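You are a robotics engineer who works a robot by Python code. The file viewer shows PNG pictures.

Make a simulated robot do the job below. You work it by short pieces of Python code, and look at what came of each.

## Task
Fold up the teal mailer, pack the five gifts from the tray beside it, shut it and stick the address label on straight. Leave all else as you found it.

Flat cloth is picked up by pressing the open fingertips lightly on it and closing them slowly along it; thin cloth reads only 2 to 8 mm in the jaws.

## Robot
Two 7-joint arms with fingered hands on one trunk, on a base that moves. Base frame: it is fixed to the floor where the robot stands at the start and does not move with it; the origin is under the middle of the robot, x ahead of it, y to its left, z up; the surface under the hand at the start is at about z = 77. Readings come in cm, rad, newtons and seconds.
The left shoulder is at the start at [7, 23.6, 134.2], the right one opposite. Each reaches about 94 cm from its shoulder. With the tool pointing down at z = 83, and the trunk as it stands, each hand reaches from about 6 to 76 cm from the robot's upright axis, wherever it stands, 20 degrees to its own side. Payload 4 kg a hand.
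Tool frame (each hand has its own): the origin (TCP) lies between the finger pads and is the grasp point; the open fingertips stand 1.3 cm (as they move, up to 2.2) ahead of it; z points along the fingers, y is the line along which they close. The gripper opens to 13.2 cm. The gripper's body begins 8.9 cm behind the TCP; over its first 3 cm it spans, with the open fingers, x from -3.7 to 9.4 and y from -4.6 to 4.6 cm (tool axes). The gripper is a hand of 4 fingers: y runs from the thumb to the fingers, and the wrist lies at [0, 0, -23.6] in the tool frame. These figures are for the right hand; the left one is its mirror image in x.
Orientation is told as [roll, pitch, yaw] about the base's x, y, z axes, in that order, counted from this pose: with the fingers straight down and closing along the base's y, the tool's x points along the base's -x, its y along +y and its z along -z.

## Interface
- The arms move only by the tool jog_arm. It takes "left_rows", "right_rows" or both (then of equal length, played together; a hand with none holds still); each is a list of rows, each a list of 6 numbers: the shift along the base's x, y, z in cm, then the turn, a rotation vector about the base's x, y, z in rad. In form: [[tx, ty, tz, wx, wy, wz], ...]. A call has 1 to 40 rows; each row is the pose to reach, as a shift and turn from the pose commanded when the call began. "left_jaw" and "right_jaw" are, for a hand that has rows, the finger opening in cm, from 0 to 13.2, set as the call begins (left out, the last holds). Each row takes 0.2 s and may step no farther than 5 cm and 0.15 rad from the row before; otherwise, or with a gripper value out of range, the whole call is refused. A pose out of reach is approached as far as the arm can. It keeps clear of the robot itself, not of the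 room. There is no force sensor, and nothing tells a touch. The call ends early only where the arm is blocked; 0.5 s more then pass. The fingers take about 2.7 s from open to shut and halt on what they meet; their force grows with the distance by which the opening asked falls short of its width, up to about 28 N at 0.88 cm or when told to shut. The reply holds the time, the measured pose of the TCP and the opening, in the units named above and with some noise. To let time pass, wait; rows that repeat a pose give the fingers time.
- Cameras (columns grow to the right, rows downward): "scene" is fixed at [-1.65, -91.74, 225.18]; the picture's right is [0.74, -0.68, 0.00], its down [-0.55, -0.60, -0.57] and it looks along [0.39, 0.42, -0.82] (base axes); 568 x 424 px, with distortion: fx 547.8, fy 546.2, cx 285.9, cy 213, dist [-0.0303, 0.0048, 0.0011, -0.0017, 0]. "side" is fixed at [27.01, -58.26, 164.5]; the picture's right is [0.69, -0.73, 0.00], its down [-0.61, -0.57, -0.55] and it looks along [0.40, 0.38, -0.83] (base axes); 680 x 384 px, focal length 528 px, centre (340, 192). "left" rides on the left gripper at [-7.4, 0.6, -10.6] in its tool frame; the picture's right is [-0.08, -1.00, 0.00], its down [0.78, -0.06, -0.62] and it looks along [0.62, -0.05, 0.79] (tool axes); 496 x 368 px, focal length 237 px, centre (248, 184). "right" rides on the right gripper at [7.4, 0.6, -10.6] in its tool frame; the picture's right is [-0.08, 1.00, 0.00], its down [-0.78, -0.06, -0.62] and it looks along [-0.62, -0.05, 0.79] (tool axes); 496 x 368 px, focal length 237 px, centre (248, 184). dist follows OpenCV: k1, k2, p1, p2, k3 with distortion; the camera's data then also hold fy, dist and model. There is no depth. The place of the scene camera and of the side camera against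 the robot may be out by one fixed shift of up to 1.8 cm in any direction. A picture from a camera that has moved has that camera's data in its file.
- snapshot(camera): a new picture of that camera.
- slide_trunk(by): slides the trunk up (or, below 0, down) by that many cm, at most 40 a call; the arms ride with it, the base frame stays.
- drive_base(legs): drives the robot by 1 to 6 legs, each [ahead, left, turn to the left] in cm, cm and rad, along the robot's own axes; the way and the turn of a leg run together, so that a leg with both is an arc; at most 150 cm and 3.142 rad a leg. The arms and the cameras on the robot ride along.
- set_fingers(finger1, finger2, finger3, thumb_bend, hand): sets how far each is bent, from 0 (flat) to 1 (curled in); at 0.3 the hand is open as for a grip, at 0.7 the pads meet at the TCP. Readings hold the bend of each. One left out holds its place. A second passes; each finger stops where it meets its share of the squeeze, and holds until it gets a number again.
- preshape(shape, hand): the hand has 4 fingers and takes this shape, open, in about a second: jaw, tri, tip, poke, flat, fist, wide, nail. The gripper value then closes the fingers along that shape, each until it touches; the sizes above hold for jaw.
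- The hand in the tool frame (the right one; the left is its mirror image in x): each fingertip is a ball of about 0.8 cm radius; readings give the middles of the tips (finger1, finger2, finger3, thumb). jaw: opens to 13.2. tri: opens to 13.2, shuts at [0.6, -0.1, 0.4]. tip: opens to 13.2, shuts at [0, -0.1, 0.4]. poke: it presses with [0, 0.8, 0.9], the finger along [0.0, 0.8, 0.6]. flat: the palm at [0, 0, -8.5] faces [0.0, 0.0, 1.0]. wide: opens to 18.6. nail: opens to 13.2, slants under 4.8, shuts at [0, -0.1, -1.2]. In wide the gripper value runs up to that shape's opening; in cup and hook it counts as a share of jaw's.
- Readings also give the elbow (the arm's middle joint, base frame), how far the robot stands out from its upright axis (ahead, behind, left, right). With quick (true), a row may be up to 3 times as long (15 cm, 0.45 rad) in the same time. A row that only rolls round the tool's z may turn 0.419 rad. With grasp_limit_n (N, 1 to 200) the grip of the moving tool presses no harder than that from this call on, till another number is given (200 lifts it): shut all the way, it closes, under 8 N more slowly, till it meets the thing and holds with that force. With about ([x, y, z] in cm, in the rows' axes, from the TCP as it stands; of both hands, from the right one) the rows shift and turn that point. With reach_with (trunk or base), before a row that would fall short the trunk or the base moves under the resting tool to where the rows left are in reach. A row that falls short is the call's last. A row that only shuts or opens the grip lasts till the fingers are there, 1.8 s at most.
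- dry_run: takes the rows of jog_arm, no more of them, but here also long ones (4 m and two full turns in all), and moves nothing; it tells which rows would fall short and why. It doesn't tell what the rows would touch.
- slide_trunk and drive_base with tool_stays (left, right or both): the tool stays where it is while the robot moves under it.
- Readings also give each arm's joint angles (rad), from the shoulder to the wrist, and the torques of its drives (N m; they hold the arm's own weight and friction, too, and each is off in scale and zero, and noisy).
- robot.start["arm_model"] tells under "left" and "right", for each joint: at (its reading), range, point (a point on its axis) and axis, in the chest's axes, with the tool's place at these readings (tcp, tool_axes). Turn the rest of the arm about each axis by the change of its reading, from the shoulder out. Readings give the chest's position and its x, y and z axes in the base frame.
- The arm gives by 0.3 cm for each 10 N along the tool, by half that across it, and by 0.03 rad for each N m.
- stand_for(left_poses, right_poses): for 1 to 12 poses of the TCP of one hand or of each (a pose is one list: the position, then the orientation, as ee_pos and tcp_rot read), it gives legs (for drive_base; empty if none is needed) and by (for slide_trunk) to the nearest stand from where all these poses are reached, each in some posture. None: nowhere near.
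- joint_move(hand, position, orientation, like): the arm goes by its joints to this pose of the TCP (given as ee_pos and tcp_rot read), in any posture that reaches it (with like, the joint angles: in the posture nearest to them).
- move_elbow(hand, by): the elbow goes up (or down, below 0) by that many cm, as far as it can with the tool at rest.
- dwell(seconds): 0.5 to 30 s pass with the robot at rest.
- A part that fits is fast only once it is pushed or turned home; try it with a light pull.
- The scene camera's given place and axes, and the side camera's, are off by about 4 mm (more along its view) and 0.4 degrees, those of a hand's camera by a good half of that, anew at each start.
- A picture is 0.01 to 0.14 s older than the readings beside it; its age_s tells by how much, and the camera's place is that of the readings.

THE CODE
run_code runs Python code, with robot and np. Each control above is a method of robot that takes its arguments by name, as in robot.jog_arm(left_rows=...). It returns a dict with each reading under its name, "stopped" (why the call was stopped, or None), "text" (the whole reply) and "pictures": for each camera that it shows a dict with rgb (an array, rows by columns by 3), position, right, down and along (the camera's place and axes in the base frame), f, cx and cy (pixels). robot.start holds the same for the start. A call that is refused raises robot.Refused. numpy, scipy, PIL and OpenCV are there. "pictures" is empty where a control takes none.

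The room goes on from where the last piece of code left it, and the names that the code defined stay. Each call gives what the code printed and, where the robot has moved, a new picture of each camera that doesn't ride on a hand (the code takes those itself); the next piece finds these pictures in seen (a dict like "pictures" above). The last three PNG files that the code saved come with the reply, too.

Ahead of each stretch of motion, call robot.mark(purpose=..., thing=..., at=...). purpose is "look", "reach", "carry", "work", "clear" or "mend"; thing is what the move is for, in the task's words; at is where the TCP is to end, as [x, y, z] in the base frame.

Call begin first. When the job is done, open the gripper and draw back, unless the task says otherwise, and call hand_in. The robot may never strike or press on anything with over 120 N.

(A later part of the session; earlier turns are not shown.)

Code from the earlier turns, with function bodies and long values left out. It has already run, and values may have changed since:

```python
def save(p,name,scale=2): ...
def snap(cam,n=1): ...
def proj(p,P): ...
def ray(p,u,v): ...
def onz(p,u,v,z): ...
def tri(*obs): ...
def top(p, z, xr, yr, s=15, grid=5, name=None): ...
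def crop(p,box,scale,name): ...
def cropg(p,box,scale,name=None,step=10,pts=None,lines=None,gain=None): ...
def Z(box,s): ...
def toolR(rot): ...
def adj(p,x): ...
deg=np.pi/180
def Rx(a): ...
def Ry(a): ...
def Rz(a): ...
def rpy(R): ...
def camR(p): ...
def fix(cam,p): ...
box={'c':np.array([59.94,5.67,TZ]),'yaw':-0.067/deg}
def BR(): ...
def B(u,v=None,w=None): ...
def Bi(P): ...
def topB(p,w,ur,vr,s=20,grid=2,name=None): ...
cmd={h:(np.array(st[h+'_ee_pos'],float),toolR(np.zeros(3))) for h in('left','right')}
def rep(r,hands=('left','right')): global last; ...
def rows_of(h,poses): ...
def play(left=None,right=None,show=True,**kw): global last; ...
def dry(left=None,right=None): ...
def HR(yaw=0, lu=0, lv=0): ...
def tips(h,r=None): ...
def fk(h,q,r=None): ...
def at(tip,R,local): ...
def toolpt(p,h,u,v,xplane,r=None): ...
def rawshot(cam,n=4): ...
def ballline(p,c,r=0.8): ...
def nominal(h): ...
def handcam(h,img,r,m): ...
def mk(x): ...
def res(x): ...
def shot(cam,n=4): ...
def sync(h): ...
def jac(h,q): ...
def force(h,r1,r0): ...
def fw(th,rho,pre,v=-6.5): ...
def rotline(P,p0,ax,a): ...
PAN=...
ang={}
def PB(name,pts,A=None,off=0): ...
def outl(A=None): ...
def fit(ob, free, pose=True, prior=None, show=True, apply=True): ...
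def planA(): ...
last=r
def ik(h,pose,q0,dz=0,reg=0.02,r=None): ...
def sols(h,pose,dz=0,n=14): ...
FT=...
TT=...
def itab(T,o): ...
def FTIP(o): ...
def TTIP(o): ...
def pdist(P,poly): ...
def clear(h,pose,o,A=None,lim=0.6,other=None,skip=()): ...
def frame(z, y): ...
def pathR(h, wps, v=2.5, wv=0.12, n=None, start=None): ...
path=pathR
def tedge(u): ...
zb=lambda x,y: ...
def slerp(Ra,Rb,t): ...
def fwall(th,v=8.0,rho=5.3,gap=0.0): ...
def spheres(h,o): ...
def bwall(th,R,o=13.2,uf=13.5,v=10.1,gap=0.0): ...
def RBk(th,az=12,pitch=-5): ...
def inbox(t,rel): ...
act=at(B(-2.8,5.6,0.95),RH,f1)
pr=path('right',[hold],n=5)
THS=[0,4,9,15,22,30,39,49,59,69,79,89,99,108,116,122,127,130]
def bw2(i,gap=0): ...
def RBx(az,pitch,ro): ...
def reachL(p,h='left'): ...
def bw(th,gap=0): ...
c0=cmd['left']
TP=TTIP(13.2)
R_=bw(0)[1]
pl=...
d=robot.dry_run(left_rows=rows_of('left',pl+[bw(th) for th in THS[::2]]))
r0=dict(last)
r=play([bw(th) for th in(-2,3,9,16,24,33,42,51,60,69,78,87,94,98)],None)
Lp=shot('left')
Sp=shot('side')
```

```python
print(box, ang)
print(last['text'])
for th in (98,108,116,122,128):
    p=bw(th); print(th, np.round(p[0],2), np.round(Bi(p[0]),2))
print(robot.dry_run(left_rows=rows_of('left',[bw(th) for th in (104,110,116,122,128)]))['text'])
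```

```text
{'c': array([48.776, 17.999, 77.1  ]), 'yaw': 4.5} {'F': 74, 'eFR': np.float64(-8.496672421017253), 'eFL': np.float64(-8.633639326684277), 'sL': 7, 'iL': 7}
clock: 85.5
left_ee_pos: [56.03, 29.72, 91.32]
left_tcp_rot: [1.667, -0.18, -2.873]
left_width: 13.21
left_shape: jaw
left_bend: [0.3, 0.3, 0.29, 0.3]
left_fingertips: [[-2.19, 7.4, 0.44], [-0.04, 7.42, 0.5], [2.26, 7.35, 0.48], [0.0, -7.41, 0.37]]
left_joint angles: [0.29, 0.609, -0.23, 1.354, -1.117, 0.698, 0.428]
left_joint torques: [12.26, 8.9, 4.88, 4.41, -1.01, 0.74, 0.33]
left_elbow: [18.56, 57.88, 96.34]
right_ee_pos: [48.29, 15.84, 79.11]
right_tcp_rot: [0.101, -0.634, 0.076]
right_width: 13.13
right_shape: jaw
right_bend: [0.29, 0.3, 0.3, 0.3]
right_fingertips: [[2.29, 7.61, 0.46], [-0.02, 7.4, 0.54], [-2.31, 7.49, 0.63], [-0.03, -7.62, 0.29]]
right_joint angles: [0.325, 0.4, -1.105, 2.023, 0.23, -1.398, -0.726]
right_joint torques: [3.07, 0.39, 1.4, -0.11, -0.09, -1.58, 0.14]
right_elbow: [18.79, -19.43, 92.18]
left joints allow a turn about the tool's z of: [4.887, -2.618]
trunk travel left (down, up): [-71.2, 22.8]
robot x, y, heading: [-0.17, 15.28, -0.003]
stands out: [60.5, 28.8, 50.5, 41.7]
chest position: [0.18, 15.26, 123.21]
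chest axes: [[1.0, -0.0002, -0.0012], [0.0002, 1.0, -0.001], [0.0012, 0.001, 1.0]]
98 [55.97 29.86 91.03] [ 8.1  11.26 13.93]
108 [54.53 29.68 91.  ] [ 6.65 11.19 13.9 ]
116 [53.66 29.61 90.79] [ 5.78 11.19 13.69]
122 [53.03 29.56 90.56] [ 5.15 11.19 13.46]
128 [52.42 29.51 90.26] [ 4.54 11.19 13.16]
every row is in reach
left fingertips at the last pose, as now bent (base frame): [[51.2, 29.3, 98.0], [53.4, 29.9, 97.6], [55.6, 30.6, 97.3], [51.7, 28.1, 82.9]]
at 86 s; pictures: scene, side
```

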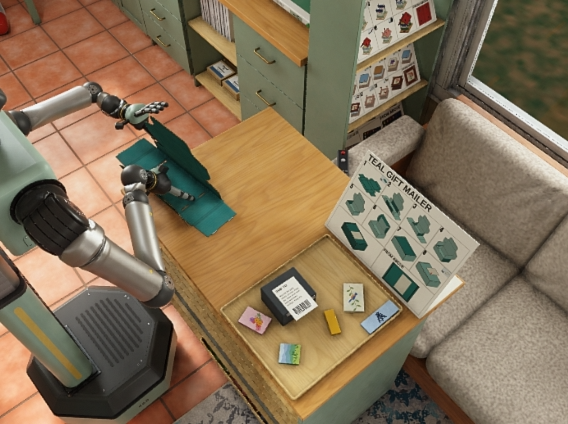

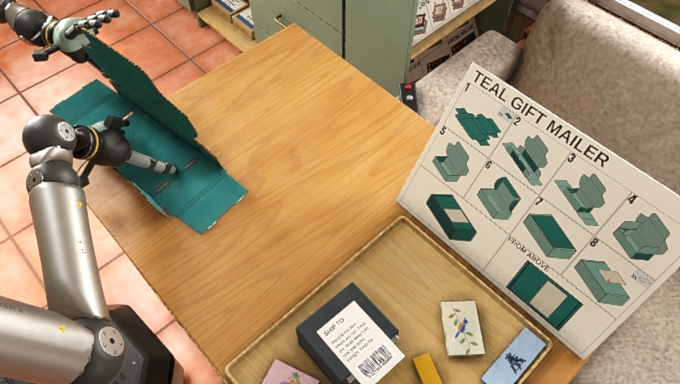

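```python
robot.mark(purpose='work',thing='back wall of the mailer',at=[float(x) for x in bw(128)[0]])
r0=last
r=play([bw(th) for th in (101,106,112,118,123,126,128)])
print(Bi(tips('left')), Bi(tips('right')), force('left',r,r0), force('right',r,r0))
ps=shot('side'); pc=shot('scene')
A=dict(ang,Bk=128)
cropg(ps,(20,0,290,250),4,'a.png',lines=outl(A),gain=0.7)
cropg(pc,(90,80,260,250),5,'b.png',lines=outl(A),gain=0.7)
```

```text
left pos [52.56 29.45 90.53] err [ 0.14 -0.06  0.27] roterr [-0.014 -0.01  -0.   ] w 13.21 box [ 4.67 11.12 13.43]
   q [0.157, 0.621, -0.176, 1.477, -1.082, 0.691, 0.394] tau [10.38, 9.92, 5.0, 4.9, -1.16, 0.77, 0.46]
['clock: 87.3', "left joints allow a turn about the tool's z of: [4.712, -2.618]"]
[[ 3.425 11.211 21.058]
 [ 5.531 11.569 20.803]
 [ 7.756 12.021 20.432]
 [ 3.897  9.907  5.963]] [[-2.746  5.299  0.927]
 [-0.772  5.314  2.244]
 [ 1.12   5.406  3.536]
 [-0.022 -9.561  1.051]] [ 2.026 -2.251  0.538] [-0.445 -1.244  0.559]
at 87 s; pictures: scene, side, a.png, b.png
```

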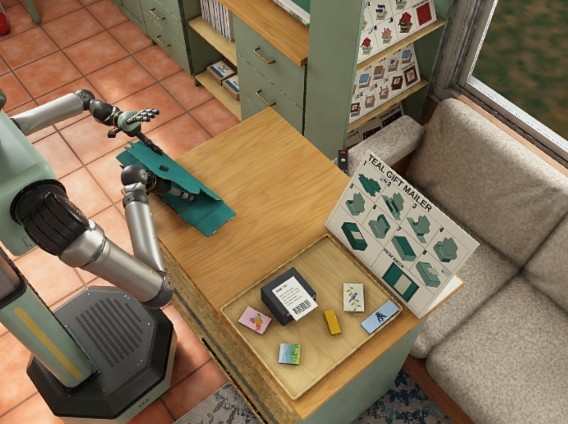

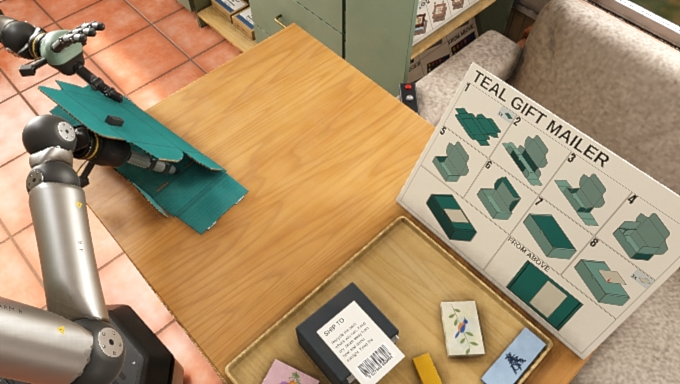

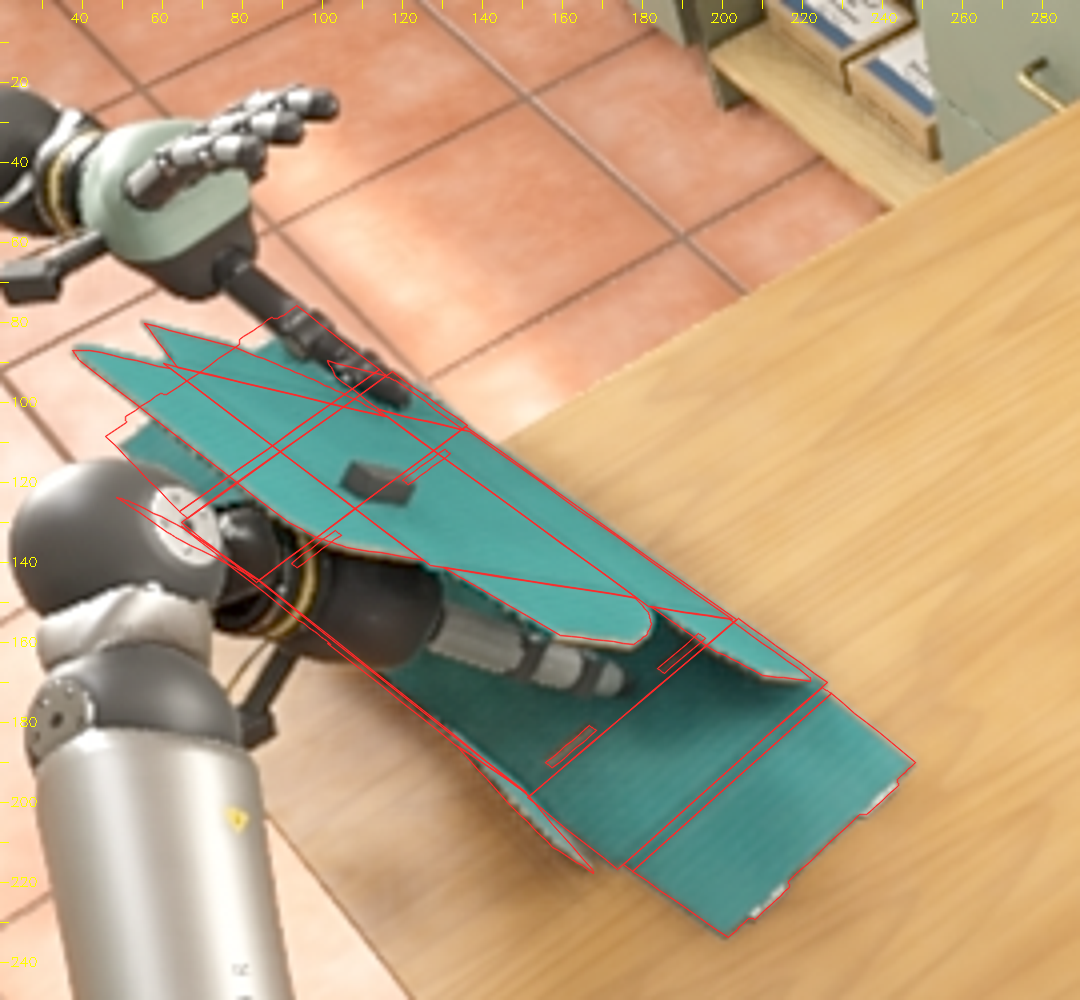

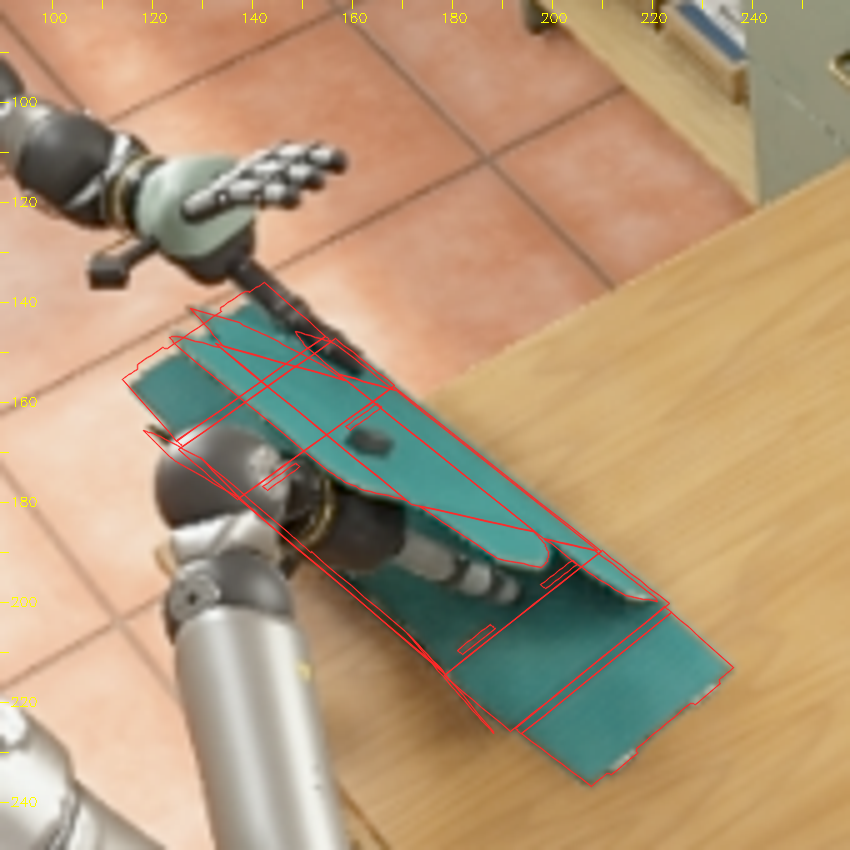

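```python
for th in (128,132,136,139):
    A=dict(ang,Bk=th)
    print(th,'R',clear('right',cmd['right'],13.2,A,lim=1.0,skip=('floor',)),'L',clear('left',bw(th),13.2,A,lim=0.5,other=('right',cmd['right'],13.2)))
    print(PB('eBL',PAN['eBL'][3],A).round(1).tolist())
```

```text
128 R {'f1prox/F': 0.01, 'body/F': -0.12, 'body/lid': 0.31, 'stub/lid': -1.36, 'body/tuck': 0.96, 'wrist/tuck': 0.21, 'stub/tuck': -0.51, 'thdist/oR': 0.35, 'thtip/oR': 0.28, 'f1dist/table': -0.38, 'f1tip/table': -0.75, 'f2dist/table': 0.97, 'f2tip/table': 0.6, 'thdist/table': -0.4, 'thtip/table': -0.79} L {'thdist/Bk': -0.06, 'thtip/Bk': -0.0, 'thdist/lid': 0.21, 'thtip/lid': 0.04, 'thmid/eBL': 0.1, 'thdist/eBL': -0.11, 'thtip/eBL': 0.17, 'thmid/dL': 0.34, 'thdist/dL': 0.03, 'thtip/dL': 0.07}
[[6.7, 10.5, 0.4], [6.7, 16.5, 0.4], [6.4, 17.0, 0.7], [4.0, 17.0, 3.8], [3.1, 14.5, 5.0], [3.0, 10.5, 5.1]]
132 R {'f1prox/F': 0.01, 'body/F': -0.12, 'f3prox/lid': 0.58, 'body/lid': -0.89, 'stub/lid': -0.47, 'body/tuck': -0.54, 'wrist/tuck': -1.09, 'stub/tuck': 0.05, 'thdist/oR': 0.35, 'thtip/oR': 0.28, 'f1dist/table': -0.38, 'f1tip/table': -0.75, 'f2dist/table': 0.97, 'f2tip/table': 0.6, 'thdist/table': -0.4, 'thtip/table': -0.79} L {'thdist/Bk': -0.05, 'thtip/Bk': -0.0, 'thdist/lid': 0.21, 'thtip/lid': 0.04, 'thmid/eBL': 0.14, 'thdist/eBL': -0.09, 'thtip/eBL': 0.17, 'thmid/dL': 0.36, 'thdist/dL': 0.04, 'thtip/dL': 0.07}
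[[6.7, 10.5, 0.4], [6.7, 16.5, 0.4], [6.4, 16.9, 0.7], [3.8, 16.9, 3.6], [2.8, 14.5, 4.7], [2.7, 10.5, 4.9]]
136 R {'f1prox/F': 0.01, 'body/F': -0.12, 'f3prox/lid': -0.45, 'f3mid/lid': 0.24, 'f3dist/lid': 0.96, 'body/lid': -1.67, 'wrist/lid': 0.94, 'stub/lid': 0.75, 'body/tuck': -2.06, 'wrist/tuck': -2.78, 'thdist/oR': 0.35, 'thtip/oR': 0.28, 'f1dist/table': -0.38, 'f1tip/table': -0.75, 'f2dist/table': 0.97, 'f2tip/table': 0.6, 'thdist/table': -0.4, 'thtip/table': -0.79} L {'thdist/Bk': -0.05, 'thtip/Bk': -0.0, 'thdist/lid': 0.22, 'thtip/lid': 0.04, 'thmid/eBL': 0.17, 'thdist/eBL': -0.07, 'thtip/eBL': 0.17, 'thmid/dL': 0.39, 'thdist/dL': 0.05, 'thtip/dL': 0.07}
[[6.7, 10.5, 0.3], [6.7, 16.5, 0.3], [6.4, 17.0, 0.7], [3.5, 17.0, 3.4], [2.5, 14.5, 4.4], [2.3, 10.5, 4.6]]
139 R {'f1prox/F': 0.01, 'body/F': -0.12, 'f3dist/Bk': 0.91, 'f3prox/lid': -1.17, 'f3mid/lid': -0.35, 'f3dist/lid': 0.53, 'thprox/lid': 0.98, 'body/lid': -2.26, 'wrist/lid': 0.8, 'body/tuck': -3.21, 'wrist/tuck': -4.08, 'thdist/oR': 0.35, 'thtip/oR': 0.28, 'f1dist/table': -0.38, 'f1tip/table': -0.75, 'f2dist/table': 0.97, 'f2tip/table': 0.6, 'thdist/table': -0.4, 'thtip/table': -0.79} L {'thdist/Bk': -0.04, 'thtip/Bk': -0.0, 'thdist/lid': 0.22, 'thtip/lid': 0.04, 'thmid/eBL': 0.2, 'thdist/eBL': -0.05, 'thtip/eBL': 0.17, 'thmid/dL': 0.42, 'thdist/dL': 0.06, 'thtip/dL': 0.07}
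[[6.7, 10.5, 0.3], [6.7, 16.5, 0.3], [6.3, 16.9, 0.6], [3.4, 16.9, 3.2], [2.3, 14.5, 4.1], [2.1, 10.5, 4.3]]
at 87 s; pictures: none, as the robot has not moved
```

```python
r=robot.dwell(seconds=6); last=r
robot.mark(purpose='clear',thing='back wall of the mailer',at=[float(x) for x in bw(58,0.3)[0]])
r=play([bw(th) for th in (126,121,113,104,95,86,77,69,62)]+[bw(58,0.3)])
ps=shot('side'); pc=shot('scene')
A=dict(ang,Bk=62)
cropg(ps,(20,0,290,250),4,'a.png',lines=outl(A),gain=0.7)
cropg(pc,(90,80,260,250),5,'b.png',lines=outl(A),gain=0.7)
```

```text
left pos [62.55 30.5  89.55] err [-0.   -0.3  -0.03] roterr [-0.007 -0.003  0.003] w 13.2 box [14.71 11.38 12.45]
   q [0.552, 0.552, -0.394, 0.969, -1.178, 0.775, 0.529] tau [17.71, 8.43, 6.15, 4.39, 0.05, 0.82, 0.14]
['clock: 95.7', "left joints allow a turn about the tool's z of: [5.411, -2.618]"]
at 96 s; pictures: scene, side, a.png, b.png
```

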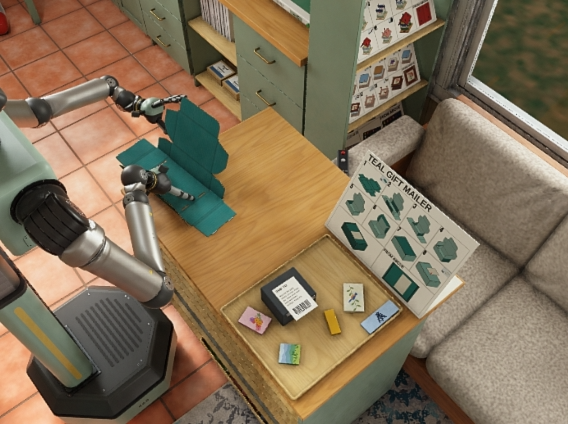

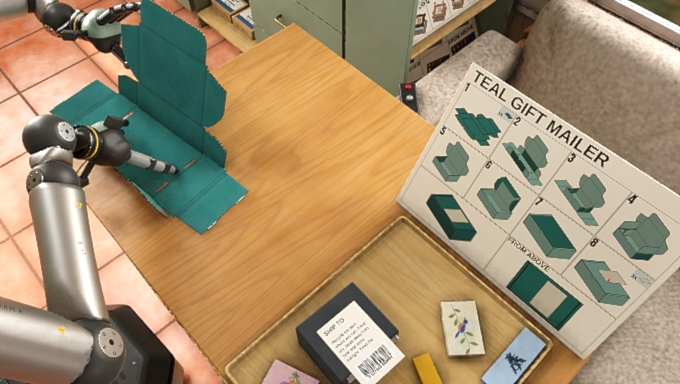

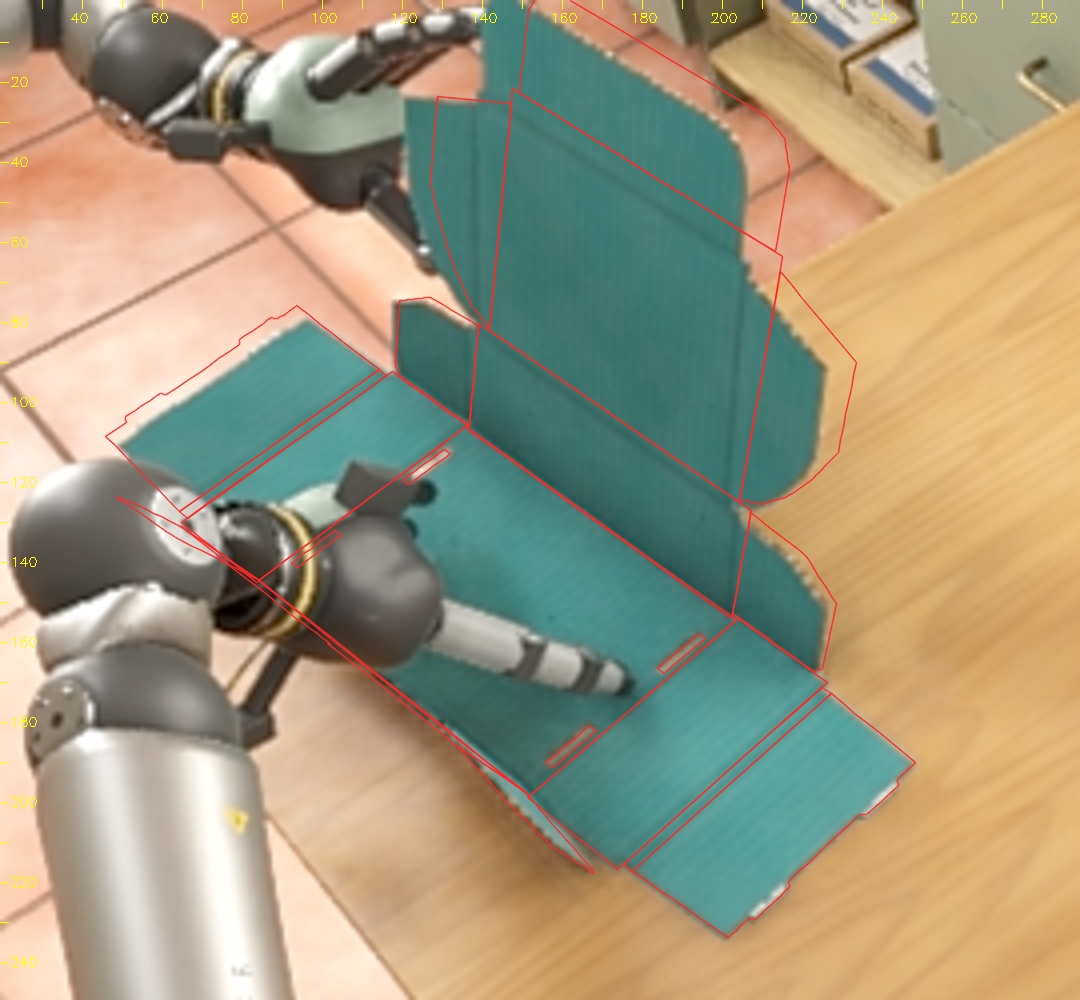

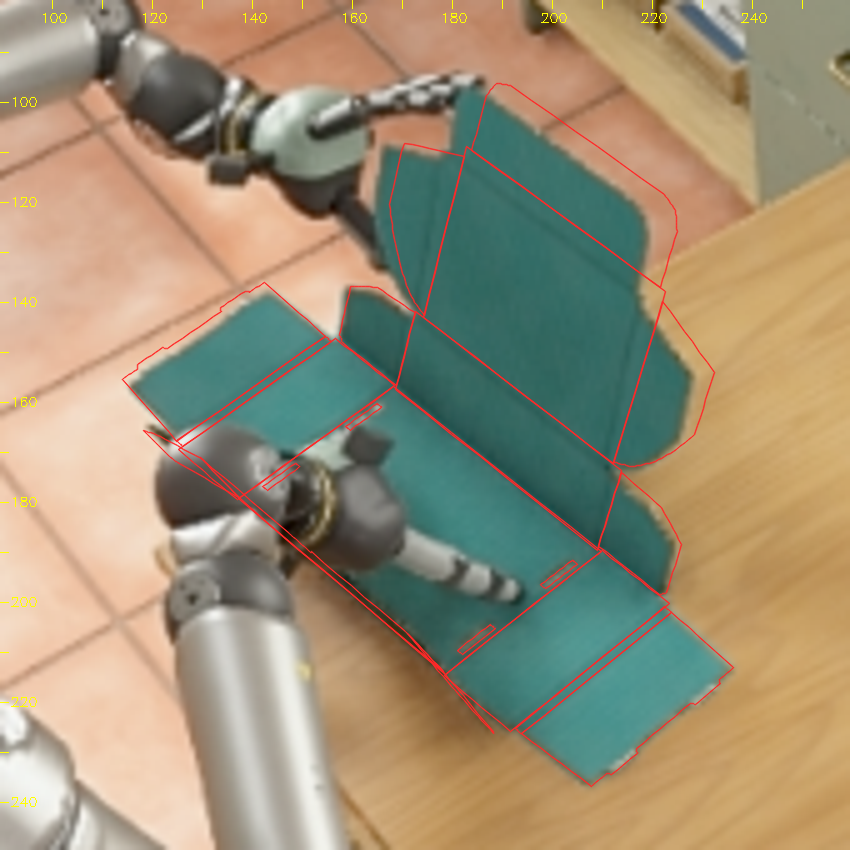

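```python
za=Z((20,0),4); zb=Z((90,80),5)
ang['Bk']=68
ob=[(ps,za(405,97),'dL',(24.1,15.2)),(ps,za(826,368),'dR',(24.1,-15.2)),(ps,za(742,255),'lid',(26.85,-9.65)),(ps,za(480,100),'dL',(26.1,9.65)),
(pc,zb(384,147),'dL',(24.1,15.2)),(pc,zb(692,374),'dR',(24.1,-15.2)),(ps,za(393,301),'eBL',(11.65,16.95)),(pc,zb(346,286),'eBL',(11.65,16.95)),
(ps,za(828,612),'eBR',(11.65,-16.95)),(pc,zb(675,548),'eBR',(11.65,-16.95)),
(ps,za(915,762),'iR',(6.3,-24.25)),(ps,za(727,937),'iR',(-6.3,-24.25)),(pc,zb(733,667),'iR',(6.3,-24.25)),(pc,zb(590,785),'iR',(-6.3,-24.25)),
(ps,za(312,319),'iL',(6.3,24.25)),(pc,zb(268,291),'iL',(6.3,24.25)),(pc,zb(127,385),'iL',(-6.3,24.25))]
ang['sL']=0
fit(ob,['Bk','lid','dL','dR','eBL','eBR','iL'],pose=True,apply=False)
fit(ob,['Bk','lid','dL','dR','eBL','eBR','iL'],pose=False)
pl=shot('left'); pr=shot('right')
cropg(pl,(0,0,496,368),2,'a.png',lines=outl(),gain=0.7)
cropg(pr,(0,0,496,368),2,'b.png',lines=outl(),gain=0.7)
```

```text
c [49.022 18.209 77.1  ] yaw 4.03 {'Bk': np.float64(69.3), 'lid': np.float64(-1.0), 'dL': np.float64(1.8), 'dR': np.float64(-0.3), 'eBL': np.float64(1.3), 'eBR': np.float64(1.1), 'iL': np.float64(0.4)} res [ 0.1  0.2  0.1  0.5  1.4  2.1 -0.4  1.3 -0.2 -0.4  0.3  0.7 -0.1 -0.5 -0.1 -0.1 -0.7 -1.6 -0.2 -0.4 -0.1 -0.5 -0.3 -0.8 -0.1 -0.2 -0.1 -0.3 -0.4
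 -0.2  0.5  0.   0.5  0.3]
c [48.776 17.999 77.1  ] yaw 4.5 {'Bk': np.float64(68.3), 'lid': np.float64(-0.4), 'dL': np.float64(0.4), 'dR': np.float64(0.9), 'eBL': np.float64(-1.0), 'eBR': np.float64(1.3), 'iL': np.float64(2.9)} res [ 0.3  1.   0.3  1.   1.9  2.5 -0.6  2.1 -0.2  0.1  0.4  1.   0.1  0.4  0.   0.4 -0.4 -1.  -0.  -0.   0.2  0.1  0.3  0.2  0.1  0.1  0.3  0.2 -2.1
  0.4 -0.4  0.4 -0.3  0.9]
at 96 s; pictures: a.png, b.png
```

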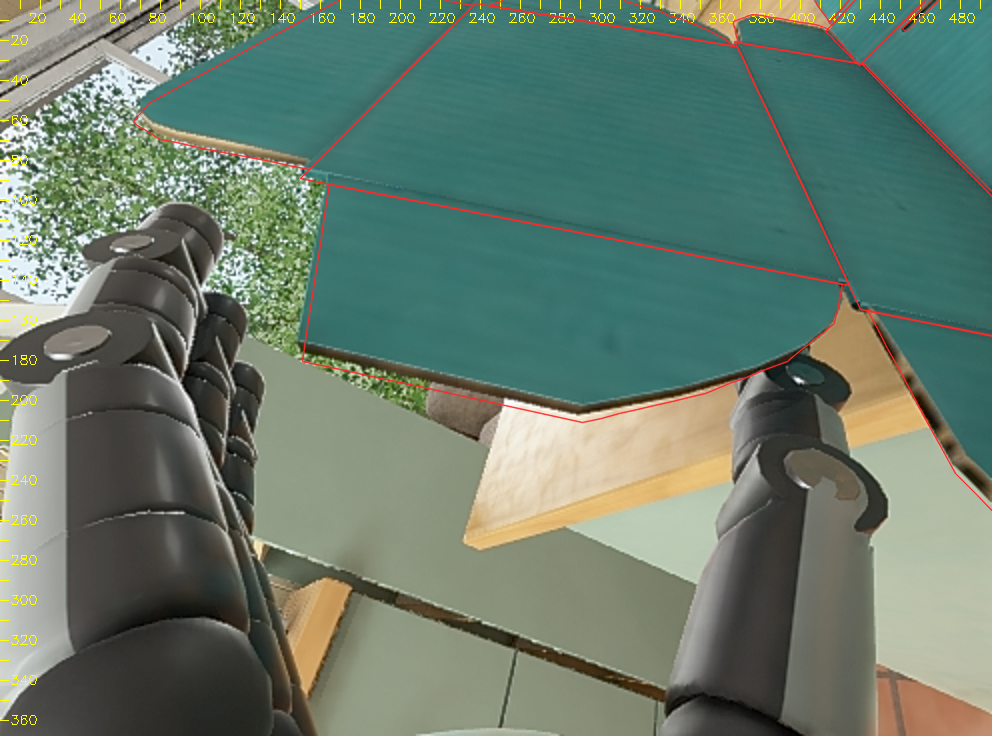

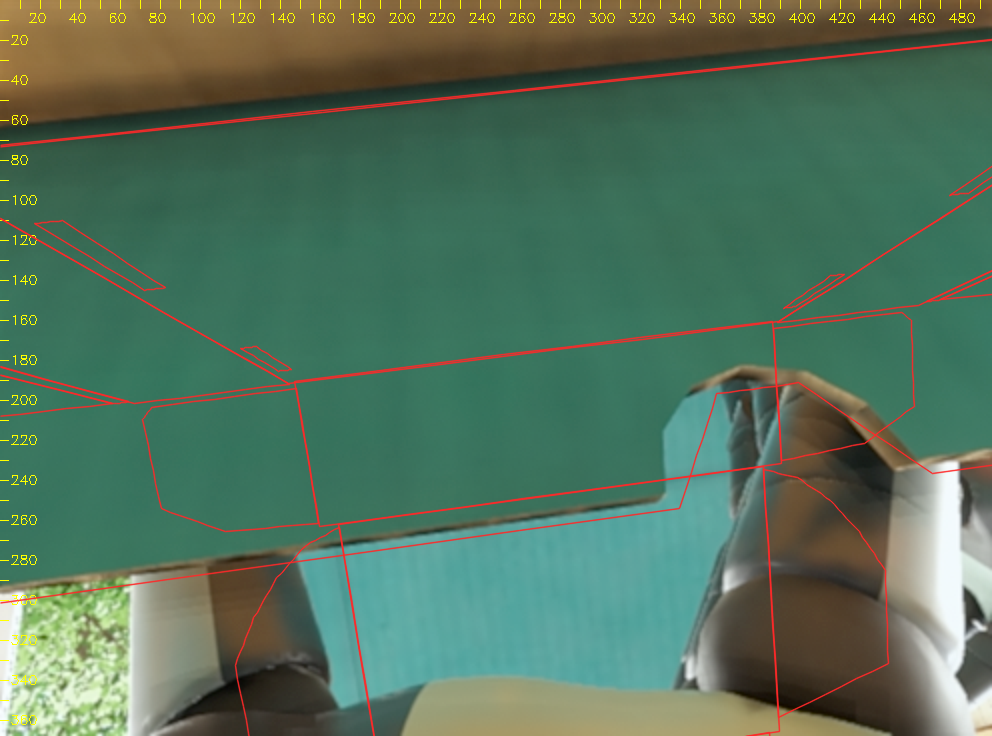

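```python
print(FT,TT)
for o in (13.2,6,1):
    nm,S=spheres('left',o); print(o,[(n,np.round(s,1).tolist()) for n,s in zip(nm,S) if n.startswith(('f2','th'))])
nm,S=spheres('left',6); print([(n,np.round(s,1).tolist()) for n,s in zip(nm,S) if not n.startswith(('f','th'))])
print([ (j['range']) for j in robot.start['arm_model']['left']['joints']] if 'joints' in robot.start['arm_model']['left'] else robot.start['arm_model']['left'])
```

```text
[[[ 2.6  -8.9 ]
  [ 3.8  -4.3 ]
  [ 2.3  -1.2 ]
  [ 0.8   0.5 ]]

 [[ 2.6  -8.9 ]
  [ 4.8  -4.45]
  [ 3.85 -1.3 ]
  [ 2.52  0.5 ]]

 [[ 2.6  -8.9 ]
  [ 5.84 -4.8 ]
  [ 5.68 -1.43]
  [ 4.55  0.55]]

 [[ 2.6  -8.9 ]
  [ 5.93 -4.8 ]
  [ 7.13 -1.49]
  [ 7.39  0.48]]] [[[-3.2  -9.  ]
  [-4.3  -4.2 ]
  [-2.1  -1.3 ]
  [-1.    0.4 ]]

 [[-3.2  -9.  ]
  [-5.3  -4.3 ]
  [-3.55 -1.35]
  [-2.71  0.42]]

 [[-3.2  -9.  ]
  [-6.   -4.6 ]
  [-5.05 -1.57]
  [-4.72  0.42]]

 [[-3.2  -9.  ]
  [-5.8  -4.57]
  [-7.16 -1.56]
  [-7.55  0.45]]]
13.2 [('f2prox', [0.0, 2.6, -8.9, 1.1]), ('f2prox', [0.0, 3.4, -7.9, 1.1]), ('f2prox', [0.0, 4.3, -6.8, 1.1]), ('f2prox', [0.0, 5.1, -5.8, 1.1]), ('f2mid', [0.0, 5.9, -4.8, 1.0]), ('f2mid', [0.0, 6.2, -4.0, 1.0]), ('f2mid', [0.0, 6.5, -3.1, 1.0]), ('f2mid', [0.0, 6.8, -2.3, 0.9]), ('f2dist', [0.0, 7.1, -1.5, 0.9]), ('f2dist', [0.0, 7.2, -1.0, 0.9]), ('f2dist', [0.0, 7.3, -0.5, 0.8]), ('f2dist', [0.0, 7.3, -0.0, 0.8]), ('f2tip', [0.0, 7.4, 0.5, 0.8]), ('thprox', [0.0, -3.2, -9.0, 1.2]), ('thprox', [0.0, -3.9, -7.9, 1.2]), ('thprox', [0.0, -4.5, -6.8, 1.2]), ('thprox', [0.0, -5.1, -5.7, 1.2]), ('thmid', [0.0, -5.8, -4.6, 1.2]), ('thmid', [0.0, -6.1, -3.8, 1.1]), ('thmid', [0.0, -6.5, -3.1, 1.0]), ('thmid', [0.0, -6.8, -2.3, 1.0]), ('thdist', [0.0, -7.2, -1.6, 1.0]), ('thdist', [0.0, -7.3, -1.1, 0.9]), ('thdist', [0.0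, -7.4, -0.6, 0.9]), ('thdist', [0.0, -7.5, -0.1, 0.9]), ('thtip', [0.0, -7.6, 0.4, 0.9])]
6 [('f2prox', [0.0, 2.6, -8.9, 1.1]), ('f2prox', [0.0, 3.3, -7.8, 1.1]), ('f2prox', [0.0, 4.0, -6.8, 1.1]), ('f2prox', [0.0, 4.7, -5.7, 1.1]), ('f2mid', [0.0, 5.4, -4.7, 1.0]), ('f2mid', [0.0, 5.3, -3.8, 1.0]), ('f2mid', [0.0, 5.2, -3.0, 1.0]), ('f2mid', [0.0, 5.1, -2.2, 0.9]), ('f2dist', [0.0, 5.0, -1.4, 0.9]), ('f2dist', [0.0, 4.7, -0.9, 0.9]), ('f2dist', [0.0, 4.4, -0.4, 0.8]), ('f2dist', [0.0, 4.1, 0.1, 0.8]), ('f2tip', [0.0, 3.8, 0.5, 0.8]), ('thprox', [0.0, -3.2, -9.0, 1.2]), ('thprox', [0.0, -3.8, -7.9, 1.2]), ('thprox', [0.0, -4.5, -6.7, 1.2]), ('thprox', [0.0, -5.1, -5.6, 1.2]), ('thmid', [0.0, -5.7, -4.5, 1.2]), ('thmid', [0.0, -5.4, -3.7, 1.1]), ('thmid', [0.0, -5.1, -3.0, 1.0]), ('thmid', [0.0, -4.8, -2.2, 1.0]), ('thdist', [0.0, -4.5, -1.5, 1.0]), ('thdist', [0.0, -4.4, -1.0, 0.9]), ('thdist', [0.0, -4.2, -0.5, 0.9]), ('thdist', [0.0, -4.1, -0.1, 0.9]), ('thtip', [0.0, -4.0, 0.4, 0.9])]
1 [('f2prox', [0.0, 2.6, -8.9, 1.1]), ('f2prox', [0.0, 3.0, -7.8, 1.1]), ('f2prox', [0.0, 3.3, -6.6, 1.1]), ('f2prox', [0.0, 3.7, -5.5, 1.1]), ('f2mid', [0.0, 4.1, -4.3, 1.0]), ('f2mid', [0.0, 3.8, -3.6, 1.0]), ('f2mid', [0.0, 3.4, -2.8, 1.0]), ('f2mid', [0.0, 3.1, -2.0, 0.9]), ('f2dist', [0.0, 2.7, -1.2, 0.9]), ('f2dist', [0.0, 2.4, -0.8, 0.9]), ('f2dist', [0.0, 2.0, -0.4, 0.8]), ('f2dist', [0.0, 1.7, 0.1, 0.8]), ('f2tip', [0.0, 1.3, 0.5, 0.8]), ('thprox', [0.0, -3.2, -9.0, 1.2]), ('thprox', [0.0, -3.5, -7.8, 1.2]), ('thprox', [0.0, -3.9, -6.6, 1.2]), ('thprox', [0.0, -4.2, -5.4, 1.2]), ('thmid', [0.0, -4.6, -4.2, 1.2]), ('thmid', [0.0, -4.1, -3.5, 1.1]), ('thmid', [0.0, -3.6, -2.8, 1.0]), ('thmid', [0.0, -3.0, -2.0, 1.0]), ('thdist', [0.0, -2.5, -1.3, 1.0]), ('thdist', [0.0, -2.3, -0.9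, 0.9]), ('thdist', [0.0, -2.0, -0.5, 0.9]), ('thdist', [0.0, -1.7, -0.0, 0.9]), ('thtip', [0.0, -1.5, 0.4, 0.9])]
[('body', [-1.6, -2.3, -10.8, 2.3]), ('body', [-1.6, -2.3, -13.0, 2.3]), ('body', [-1.6, 0.0, -10.8, 2.3]), ('body', [-1.6, 0.0, -13.0, 2.3]), ('body', [-1.6, 2.3, -10.8, 2.3]), ('body', [-1.6, 2.3, -13.0, 2.3]), ('body', [1.6, -2.3, -10.8, 2.3]), ('body', [1.6, -2.3, -13.0, 2.3]), ('body', [1.6, 0.0, -10.8, 2.3]), ('body', [1.6, 0.0, -13.0, 2.3]), ('body', [1.6, 2.3, -10.8, 2.3]), ('body', [1.6, 2.3, -13.0, 2.3]), ('body', [0.0, 0.0, -16.0, 3.8]), ('wrist', [0.0, 0.0, -19.0, 4.0]), ('wrist', [0.0, 0.0, -23.6, 5.3]), ('cam', [-7.6, 0.6, -11.2, 2.1]), ('cam', [-5.5, 0.6, -13.0, 1.2]), ('body', [3.2, 2.5, -11.5, 1.4]), ('stub', [4.8, 1.0, -12.2, 1.4]), ('stub', [4.8, 1.0, -13.6, 1.4])]
{'at': [0.36931, 0.02513, -0.0391, 1.64672, 0.08779, -2.01411, 1.51913], 'range': [[-1.15192, 2.96706], [-0.40143, 2.56563], [-2.56563, 2.56563], [0.03491, 2.51327], [-1.46608, 1.46608], [-2.00713, 2.00713], [-3.00197, 3.00197]], 'point': [[6.56, 16.21, 0.05], [6.56, 23.54, 0.05], [10.35, 23.8, -9.65], [22.12, 24.29, -31.15], [48.72, 23.21, -21.87], [55.78, 23.58, -18.46], [55.81, 23.58, -23.96]], 'axis': [[0.0, -1.0, -0.0001], [0.9314, 0.0, 0.364], [-0.3639, -0.0253, 0.9311], [-0.0273, -0.9989, -0.0378], [-0.4335, -0.0223, 0.9009], [0.0518, -0.9987, 0.0002], [-0.0058, -0.0001, 1.0]], 'slides': [False, False, False, False, False, False, False], 'tcp': [55.92, 23.58, -42.09], 'tool_axes': [[-1.0, -0.0001, -0.0058], [-0.0001, 1.0, 0.0001], [0.0058, 0.0001, -1.0]]}
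at 96 s; pictures: none, as the robot has not moved
```

```python
ang.update({'Bk':69,'lid':-0.5,'dL':1,'dR':0,'eBL':0,'eBR':1,'sL':1,'iL':1})
box['c']=np.array([48.85,18.05,77.1]); box['yaw']=4.4
def earp(name,phi,R,s=2.8,r=5.0,gap=0,o=13.2,loc=None):
    su=1 if name[1]=='B' else -1; sv=1 if name[2]=='L' else -1
    c=PB(name,[(su*(6.92+s),sv*(10.5+r))],dict(ang,**{name:phi}),-(0.97+gap))[0]
    return at(B(c),R,TTIP(o) if loc is None else loc)
def chk(h,poses,o,As=None,other=None,lim=0.3,skip=(),every=1):
    for i,p in enumerate(poses):
        if i%every and i!=len(poses)-1: continue
        A=As[i] if As else None
        oo=o[i] if isinstance(o,(list,np.ndarray)) else o
        c=clear(h,p,oo,A,lim,other,skip)
        c={k:v for k,v in c.items() if not k.startswith('stub')}
        print(i,np.round(Bi(p[0]),1),c)
R_hold2=(cmd['right'][0]+BR()@[2.0,-5.3,0],cmd['right'][1])
up=np.array([0,0,1.9])
Rpath=path('right',[(cmd['right'][0]+up,cmd['right'][1]),(R_hold2[0]+up,R_hold2[1]),R_hold2],v=1.6)
print(len(Rpath)); chk('right',Rpath,13.2,every=2,skip=('floor',))
RE=RBx(14,0,2)
phisB=[0,10,25,40,55,70,85,100,115,130,143,153,159]
LB=[earp('eBL',ph,RE) for ph in phisB]
L0=path('left',[earp('eBL',0,RBx(14,-3,14),s=4.0,r=3.0,gap=1.0),earp('eBL',0,RE,gap=0.4)],v=1.2)
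print('L0',len(L0)); chk('left',L0,13.2)
chk('left',LB,13.2,[dict(ang,eBL=ph) for ph in phisB],other=('right',R_hold2,13.2))
dry(L0+LB,Rpath);
```

```text
7
0 [-0.8 -2.1  1.9] {'f1tip/table': 0.06, 'thtip/table': 0.01}
2 [-0.2 -3.6  3. ] {}
4 [ 1.2 -7.4  3. ] {}
6 [ 1.2 -7.4  1.1] {'thdist/oR': -0.62, 'thtip/oR': -0.93, 'f1dist/table': -0.38, 'f1tip/table': -0.75, 'thdist/table': -0.4, 'thtip/table': -0.79}
L0 8
0 [14.5 11.9 12.3] {}
1 [13.9 12.7 11.8] {}
2 [13.2 13.5 11.2] {}
3 [12.4 14.2 10.8] {'thmid/eBL': 0.08}
4 [11.6 14.8 10.4] {'thmid/eBL': -0.1}
5 [10.6 15.4 10.1] {'thmid/eBL': -0.13, 'thdist/eBL': 0.13}
6 [ 9.7 15.9  9.9] {'thmid/eBL': 0.07, 'thdist/eBL': -0.12}
7 [ 9.3 16.   9.8] {'thmid/eBL': 0.24, 'thdist/eBL': -0.11}
0 [ 9.  16.   9.9] {'thmid/eBL': 0.14, 'thdist/eBL': -0.5, 'thtip/eBL': -0.0}
1 [ 8.1 16.1 10.2] {'thdist/eBL': -0.23, 'thtip/eBL': -0.0}
2 [ 6.9 15.9 10.7] {'thdist/eBL': 0.05, 'thtip/eBL': 0.0}
3 [ 5.8 15.5 11.2] {'thdist/eBL': 0.18, 'thtip/eBL': -0.0}
4 [ 4.8 14.7 11.5] {'thdist/eBL': 0.3, 'thtip/eBL': -0.0}
5 [ 4.  13.6 11.8] {'thtip/eBL': -0.0}
6 [ 3.5 12.4 12. ] {'thtip/eBL': -0.0}
7 [ 3.3 11.1 12.1] {'thtip/eBL': -0.0}
8 [ 3.4  9.8 12.1] {'thtip/eBL': -0.0}
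9 [ 3.9  8.5 11.9] {'thtip/eBL': -0.0}
10 [ 4.5  7.6 11.6] {'thtip/eBL': -0.0}
11 [ 5.1  7.  11.4] {'thtip/eBL': 0.0}
12 [ 5.5  6.7 11.2] {'thdist/eBL': 0.29, 'thtip/eBL': 0.0}
every row is in reach
left fingertips at the last pose, as now bent (base frame): [[52.1, 24.0, 95.9], [54.3, 24.7, 95.8], [56.4, 25.5, 95.7], [53.7, 24.6, 80.9]]
right fingertips at the last pose, as now bent (base frame): [[48.0, 17.8, 77.1], [49.9, 18.1, 78.4], [51.8, 18.3, 79.7], [51.9, 3.3, 77.2]]
at 96 s; pictures: scene, side
```

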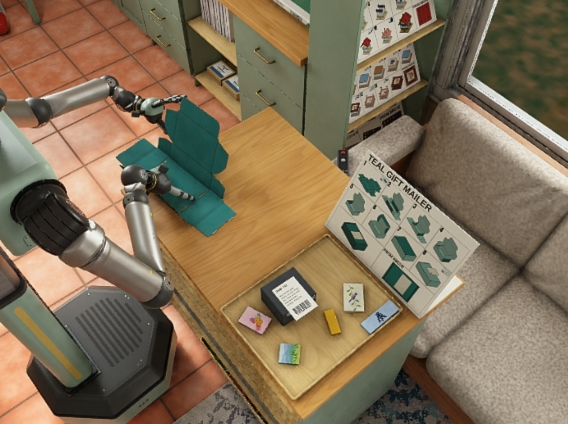

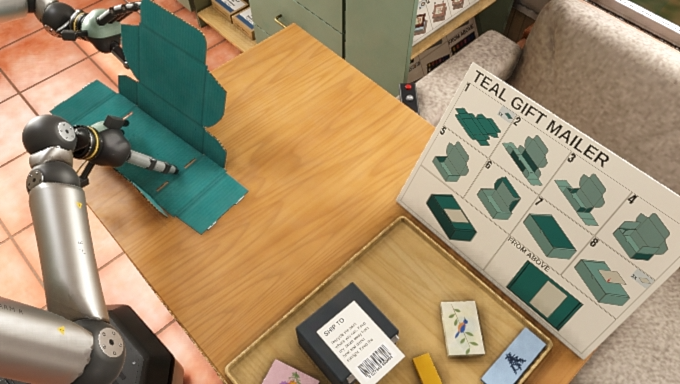

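```python
L0=path('left',[earp('eBL',0,RBx(14,-3,14),s=4.0,r=3.0,gap=1.7),earp('eBL',0,RE,gap=1.1)],n=7)
robot.mark(purpose='reach',thing='back left ear of the mailer',at=[float(x) for x in L0[-1][0]])
r=play(L0,Rpath,show=False); r0=r
robot.mark(purpose='work',thing='back left ear of the mailer',at=[float(x) for x in LB[-1][0]])
r=play(LB)
print(Bi(tips('left')).round(2), Bi(tips('right')).round(2), force('left',r,r0))
ps=shot('side'); pc=shot('scene'); pl=shot('left')
A=dict(ang,eBL=159)
cropg(ps,(20,0,290,250),4,'a.png',lines=outl(A),gain=0.7)
cropg(pl,(0,0,496,368),2,'b.png',lines=outl(A),gain=0.7)
```

```text
left pos [53.86 25.05 88.41] err [-0.01 -0.08  0.06] roterr [-0.011  0.004 -0.001] w 13.2 box [ 5.53  6.6  11.31]
   q [0.18, 0.583, -0.264, 1.522, -0.967, 0.531, 0.361] tau [12.77, 7.9, 6.51, 4.92, 0.8, 0.76, 0.1]
['clock: 100.6', "left joints allow a turn about the tool's z of: [4.014, -2.793]"]
[[ 3.79  5.78 18.8 ]
 [ 5.89  6.24 18.73]
 [ 8.12  6.81 18.57]
 [ 5.36  6.07  3.96]] [[ -0.99   0.01   0.93]
 [  0.88   0.01   2.29]
 [  2.77   0.11   3.59]
 [  1.68 -14.91   1.25]] [-1.879  3.684  0.461]
at 101 s; pictures: scene, side, a.png, b.png
```

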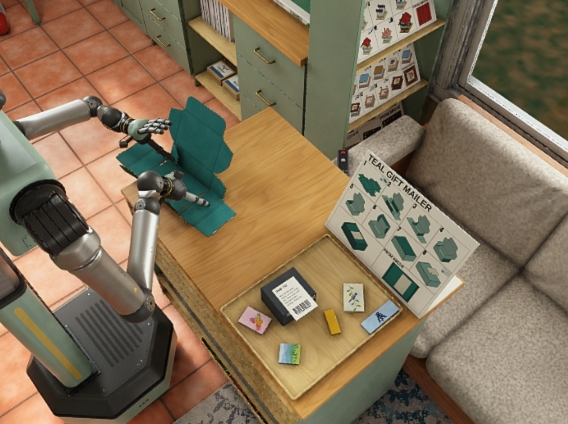

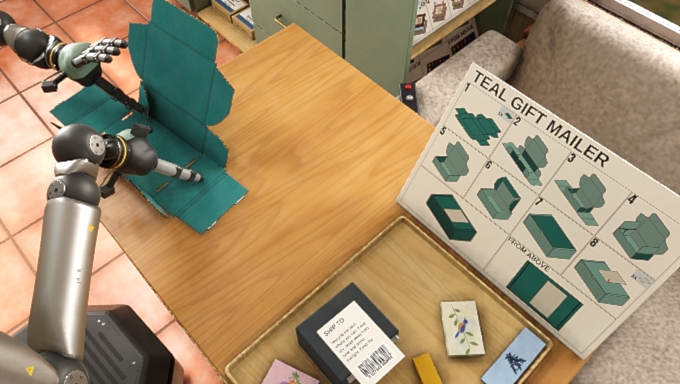

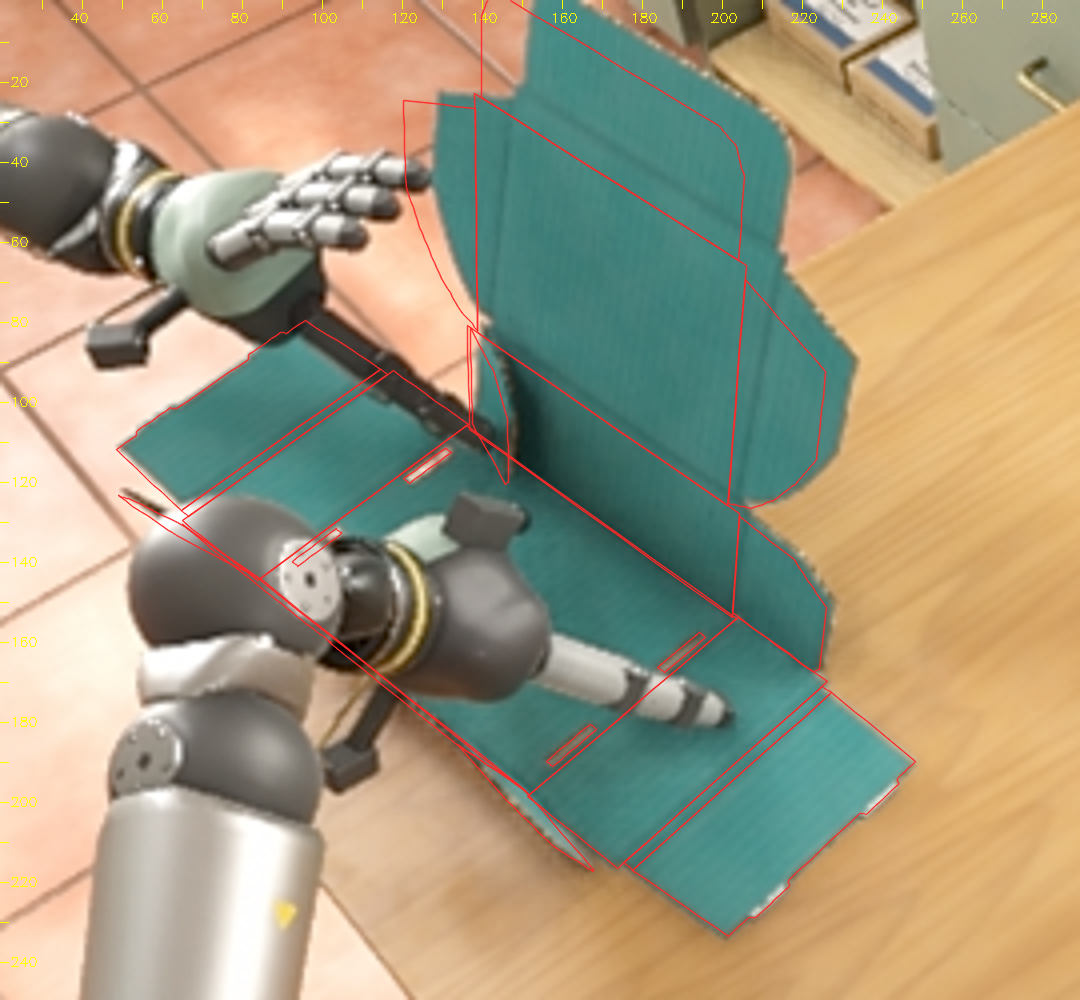

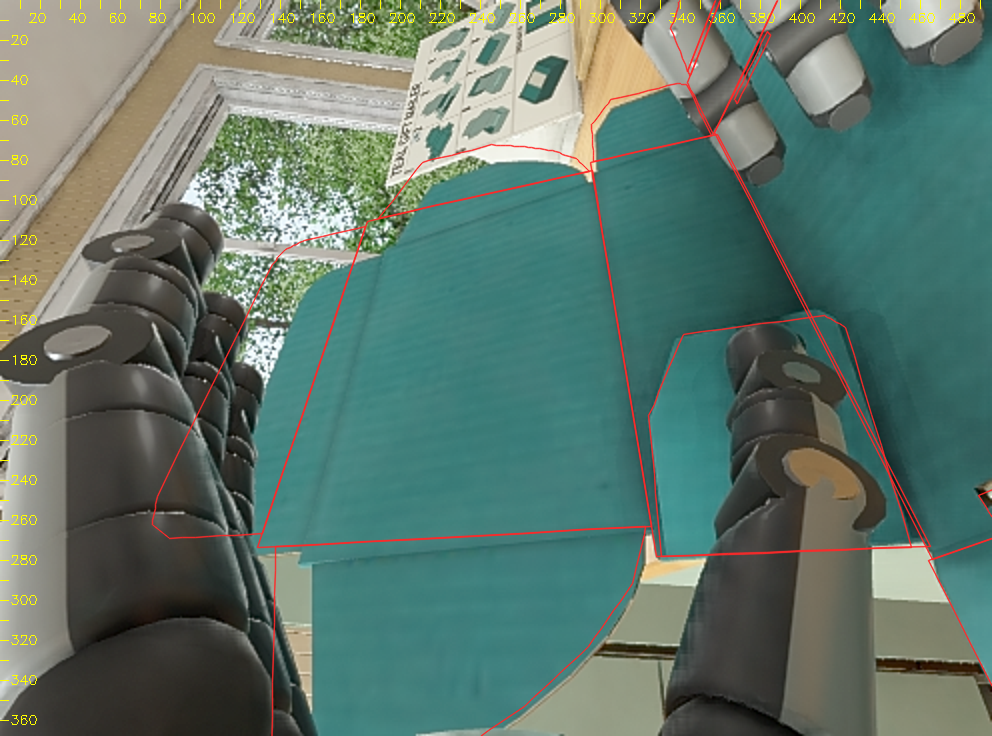

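```python
RF=RBx(16,0,0)
tp=lambda u,v,w,R,o=13.2: at(B([u,v,w]),R,TTIP(o))
wps=[earp('eBL',ph,RE) for ph in (135,110,85)]+[tp(1.5,14.0,4.4,RF),tp(-4.5,18.2,3.8,RF),tp(-8.6,18.7,3.0,RF),earp('eFL',-8.5,RF,gap=0.6)]
L1=path('left',wps,v=2.6)
A=dict(ang,eBL=75)
chk('left',L1[5:],13.2,[A]*len(L1),other=('right',cmd['right'],13.2),every=1)
phisF=[-8,5,20,35,50,65,80,95,110,125,139,151,159,163]
LF=[earp('eFL',ph,RF) for ph in phisF]
chk('left',LF,13.2,[dict(A,eFL=ph) for ph in phisF],other=('right',cmd['right'],13.2))
dry(L1+LF);
```

```text
0 [-2.  17.4 11.7] {}
1 [-4.5 18.6 11.4] {}
2 [-7.5 19.  10.9] {}
3 [-9.3 18.7 10.3] {}
4 [-9.9 16.5  9.9] {}
5 [-10.   15.6   9.7] {}
0 [-9.4 15.7  9.9] {'thdist/eFL': 0.02, 'thtip/eFL': 0.0}
1 [-8.3 16.  10.2] {'thdist/eFL': 0.13, 'thtip/eFL': -0.0}
2 [-7.  16.  10.6] {'thdist/eFL': 0.25, 'thtip/eFL': -0.0}
3 [-5.8 15.6 10.9] {'thtip/eFL': -0.0}
4 [-4.7 14.9 11.2] {'thtip/eFL': -0.0}
5 [-3.9 13.9 11.5] {'thtip/eFL': -0.0}
6 [-3.2 12.8 11.7] {'thtip/eFL': -0.0}
7 [-2.9 11.5 11.8] {'thtip/eFL': -0.0}
8 [-3.  10.1 11.7] {'thtip/eFL': -0.0}
9 [-3.3  8.9 11.6] {'thtip/eFL': -0.0}
10 [-4.   7.8 11.5] {'thdist/eFL': 0.22, 'thtip/eFL': 0.0}
11 [-4.7  7.  11.3] {'thdist/eFL': 0.12, 'thtip/eFL': -0.0}
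12 [-5.2  6.6 11.1] {'thdist/eFL': 0.05, 'thtip/eFL': 0.0}
13 [-5.5  6.4 11. ] {'thmid/eFL': 0.14, 'thdist/eFL': 0.02, 'thtip/eFL': 0.0}
every row is in reach
left fingertips at the last pose, as now bent (base frame): [[40.9, 22.8, 95.6], [43.0, 23.6, 95.6], [45.2, 24.4, 95.5], [43.0, 23.6, 80.8]]
at 101 s; pictures: scene, side
```

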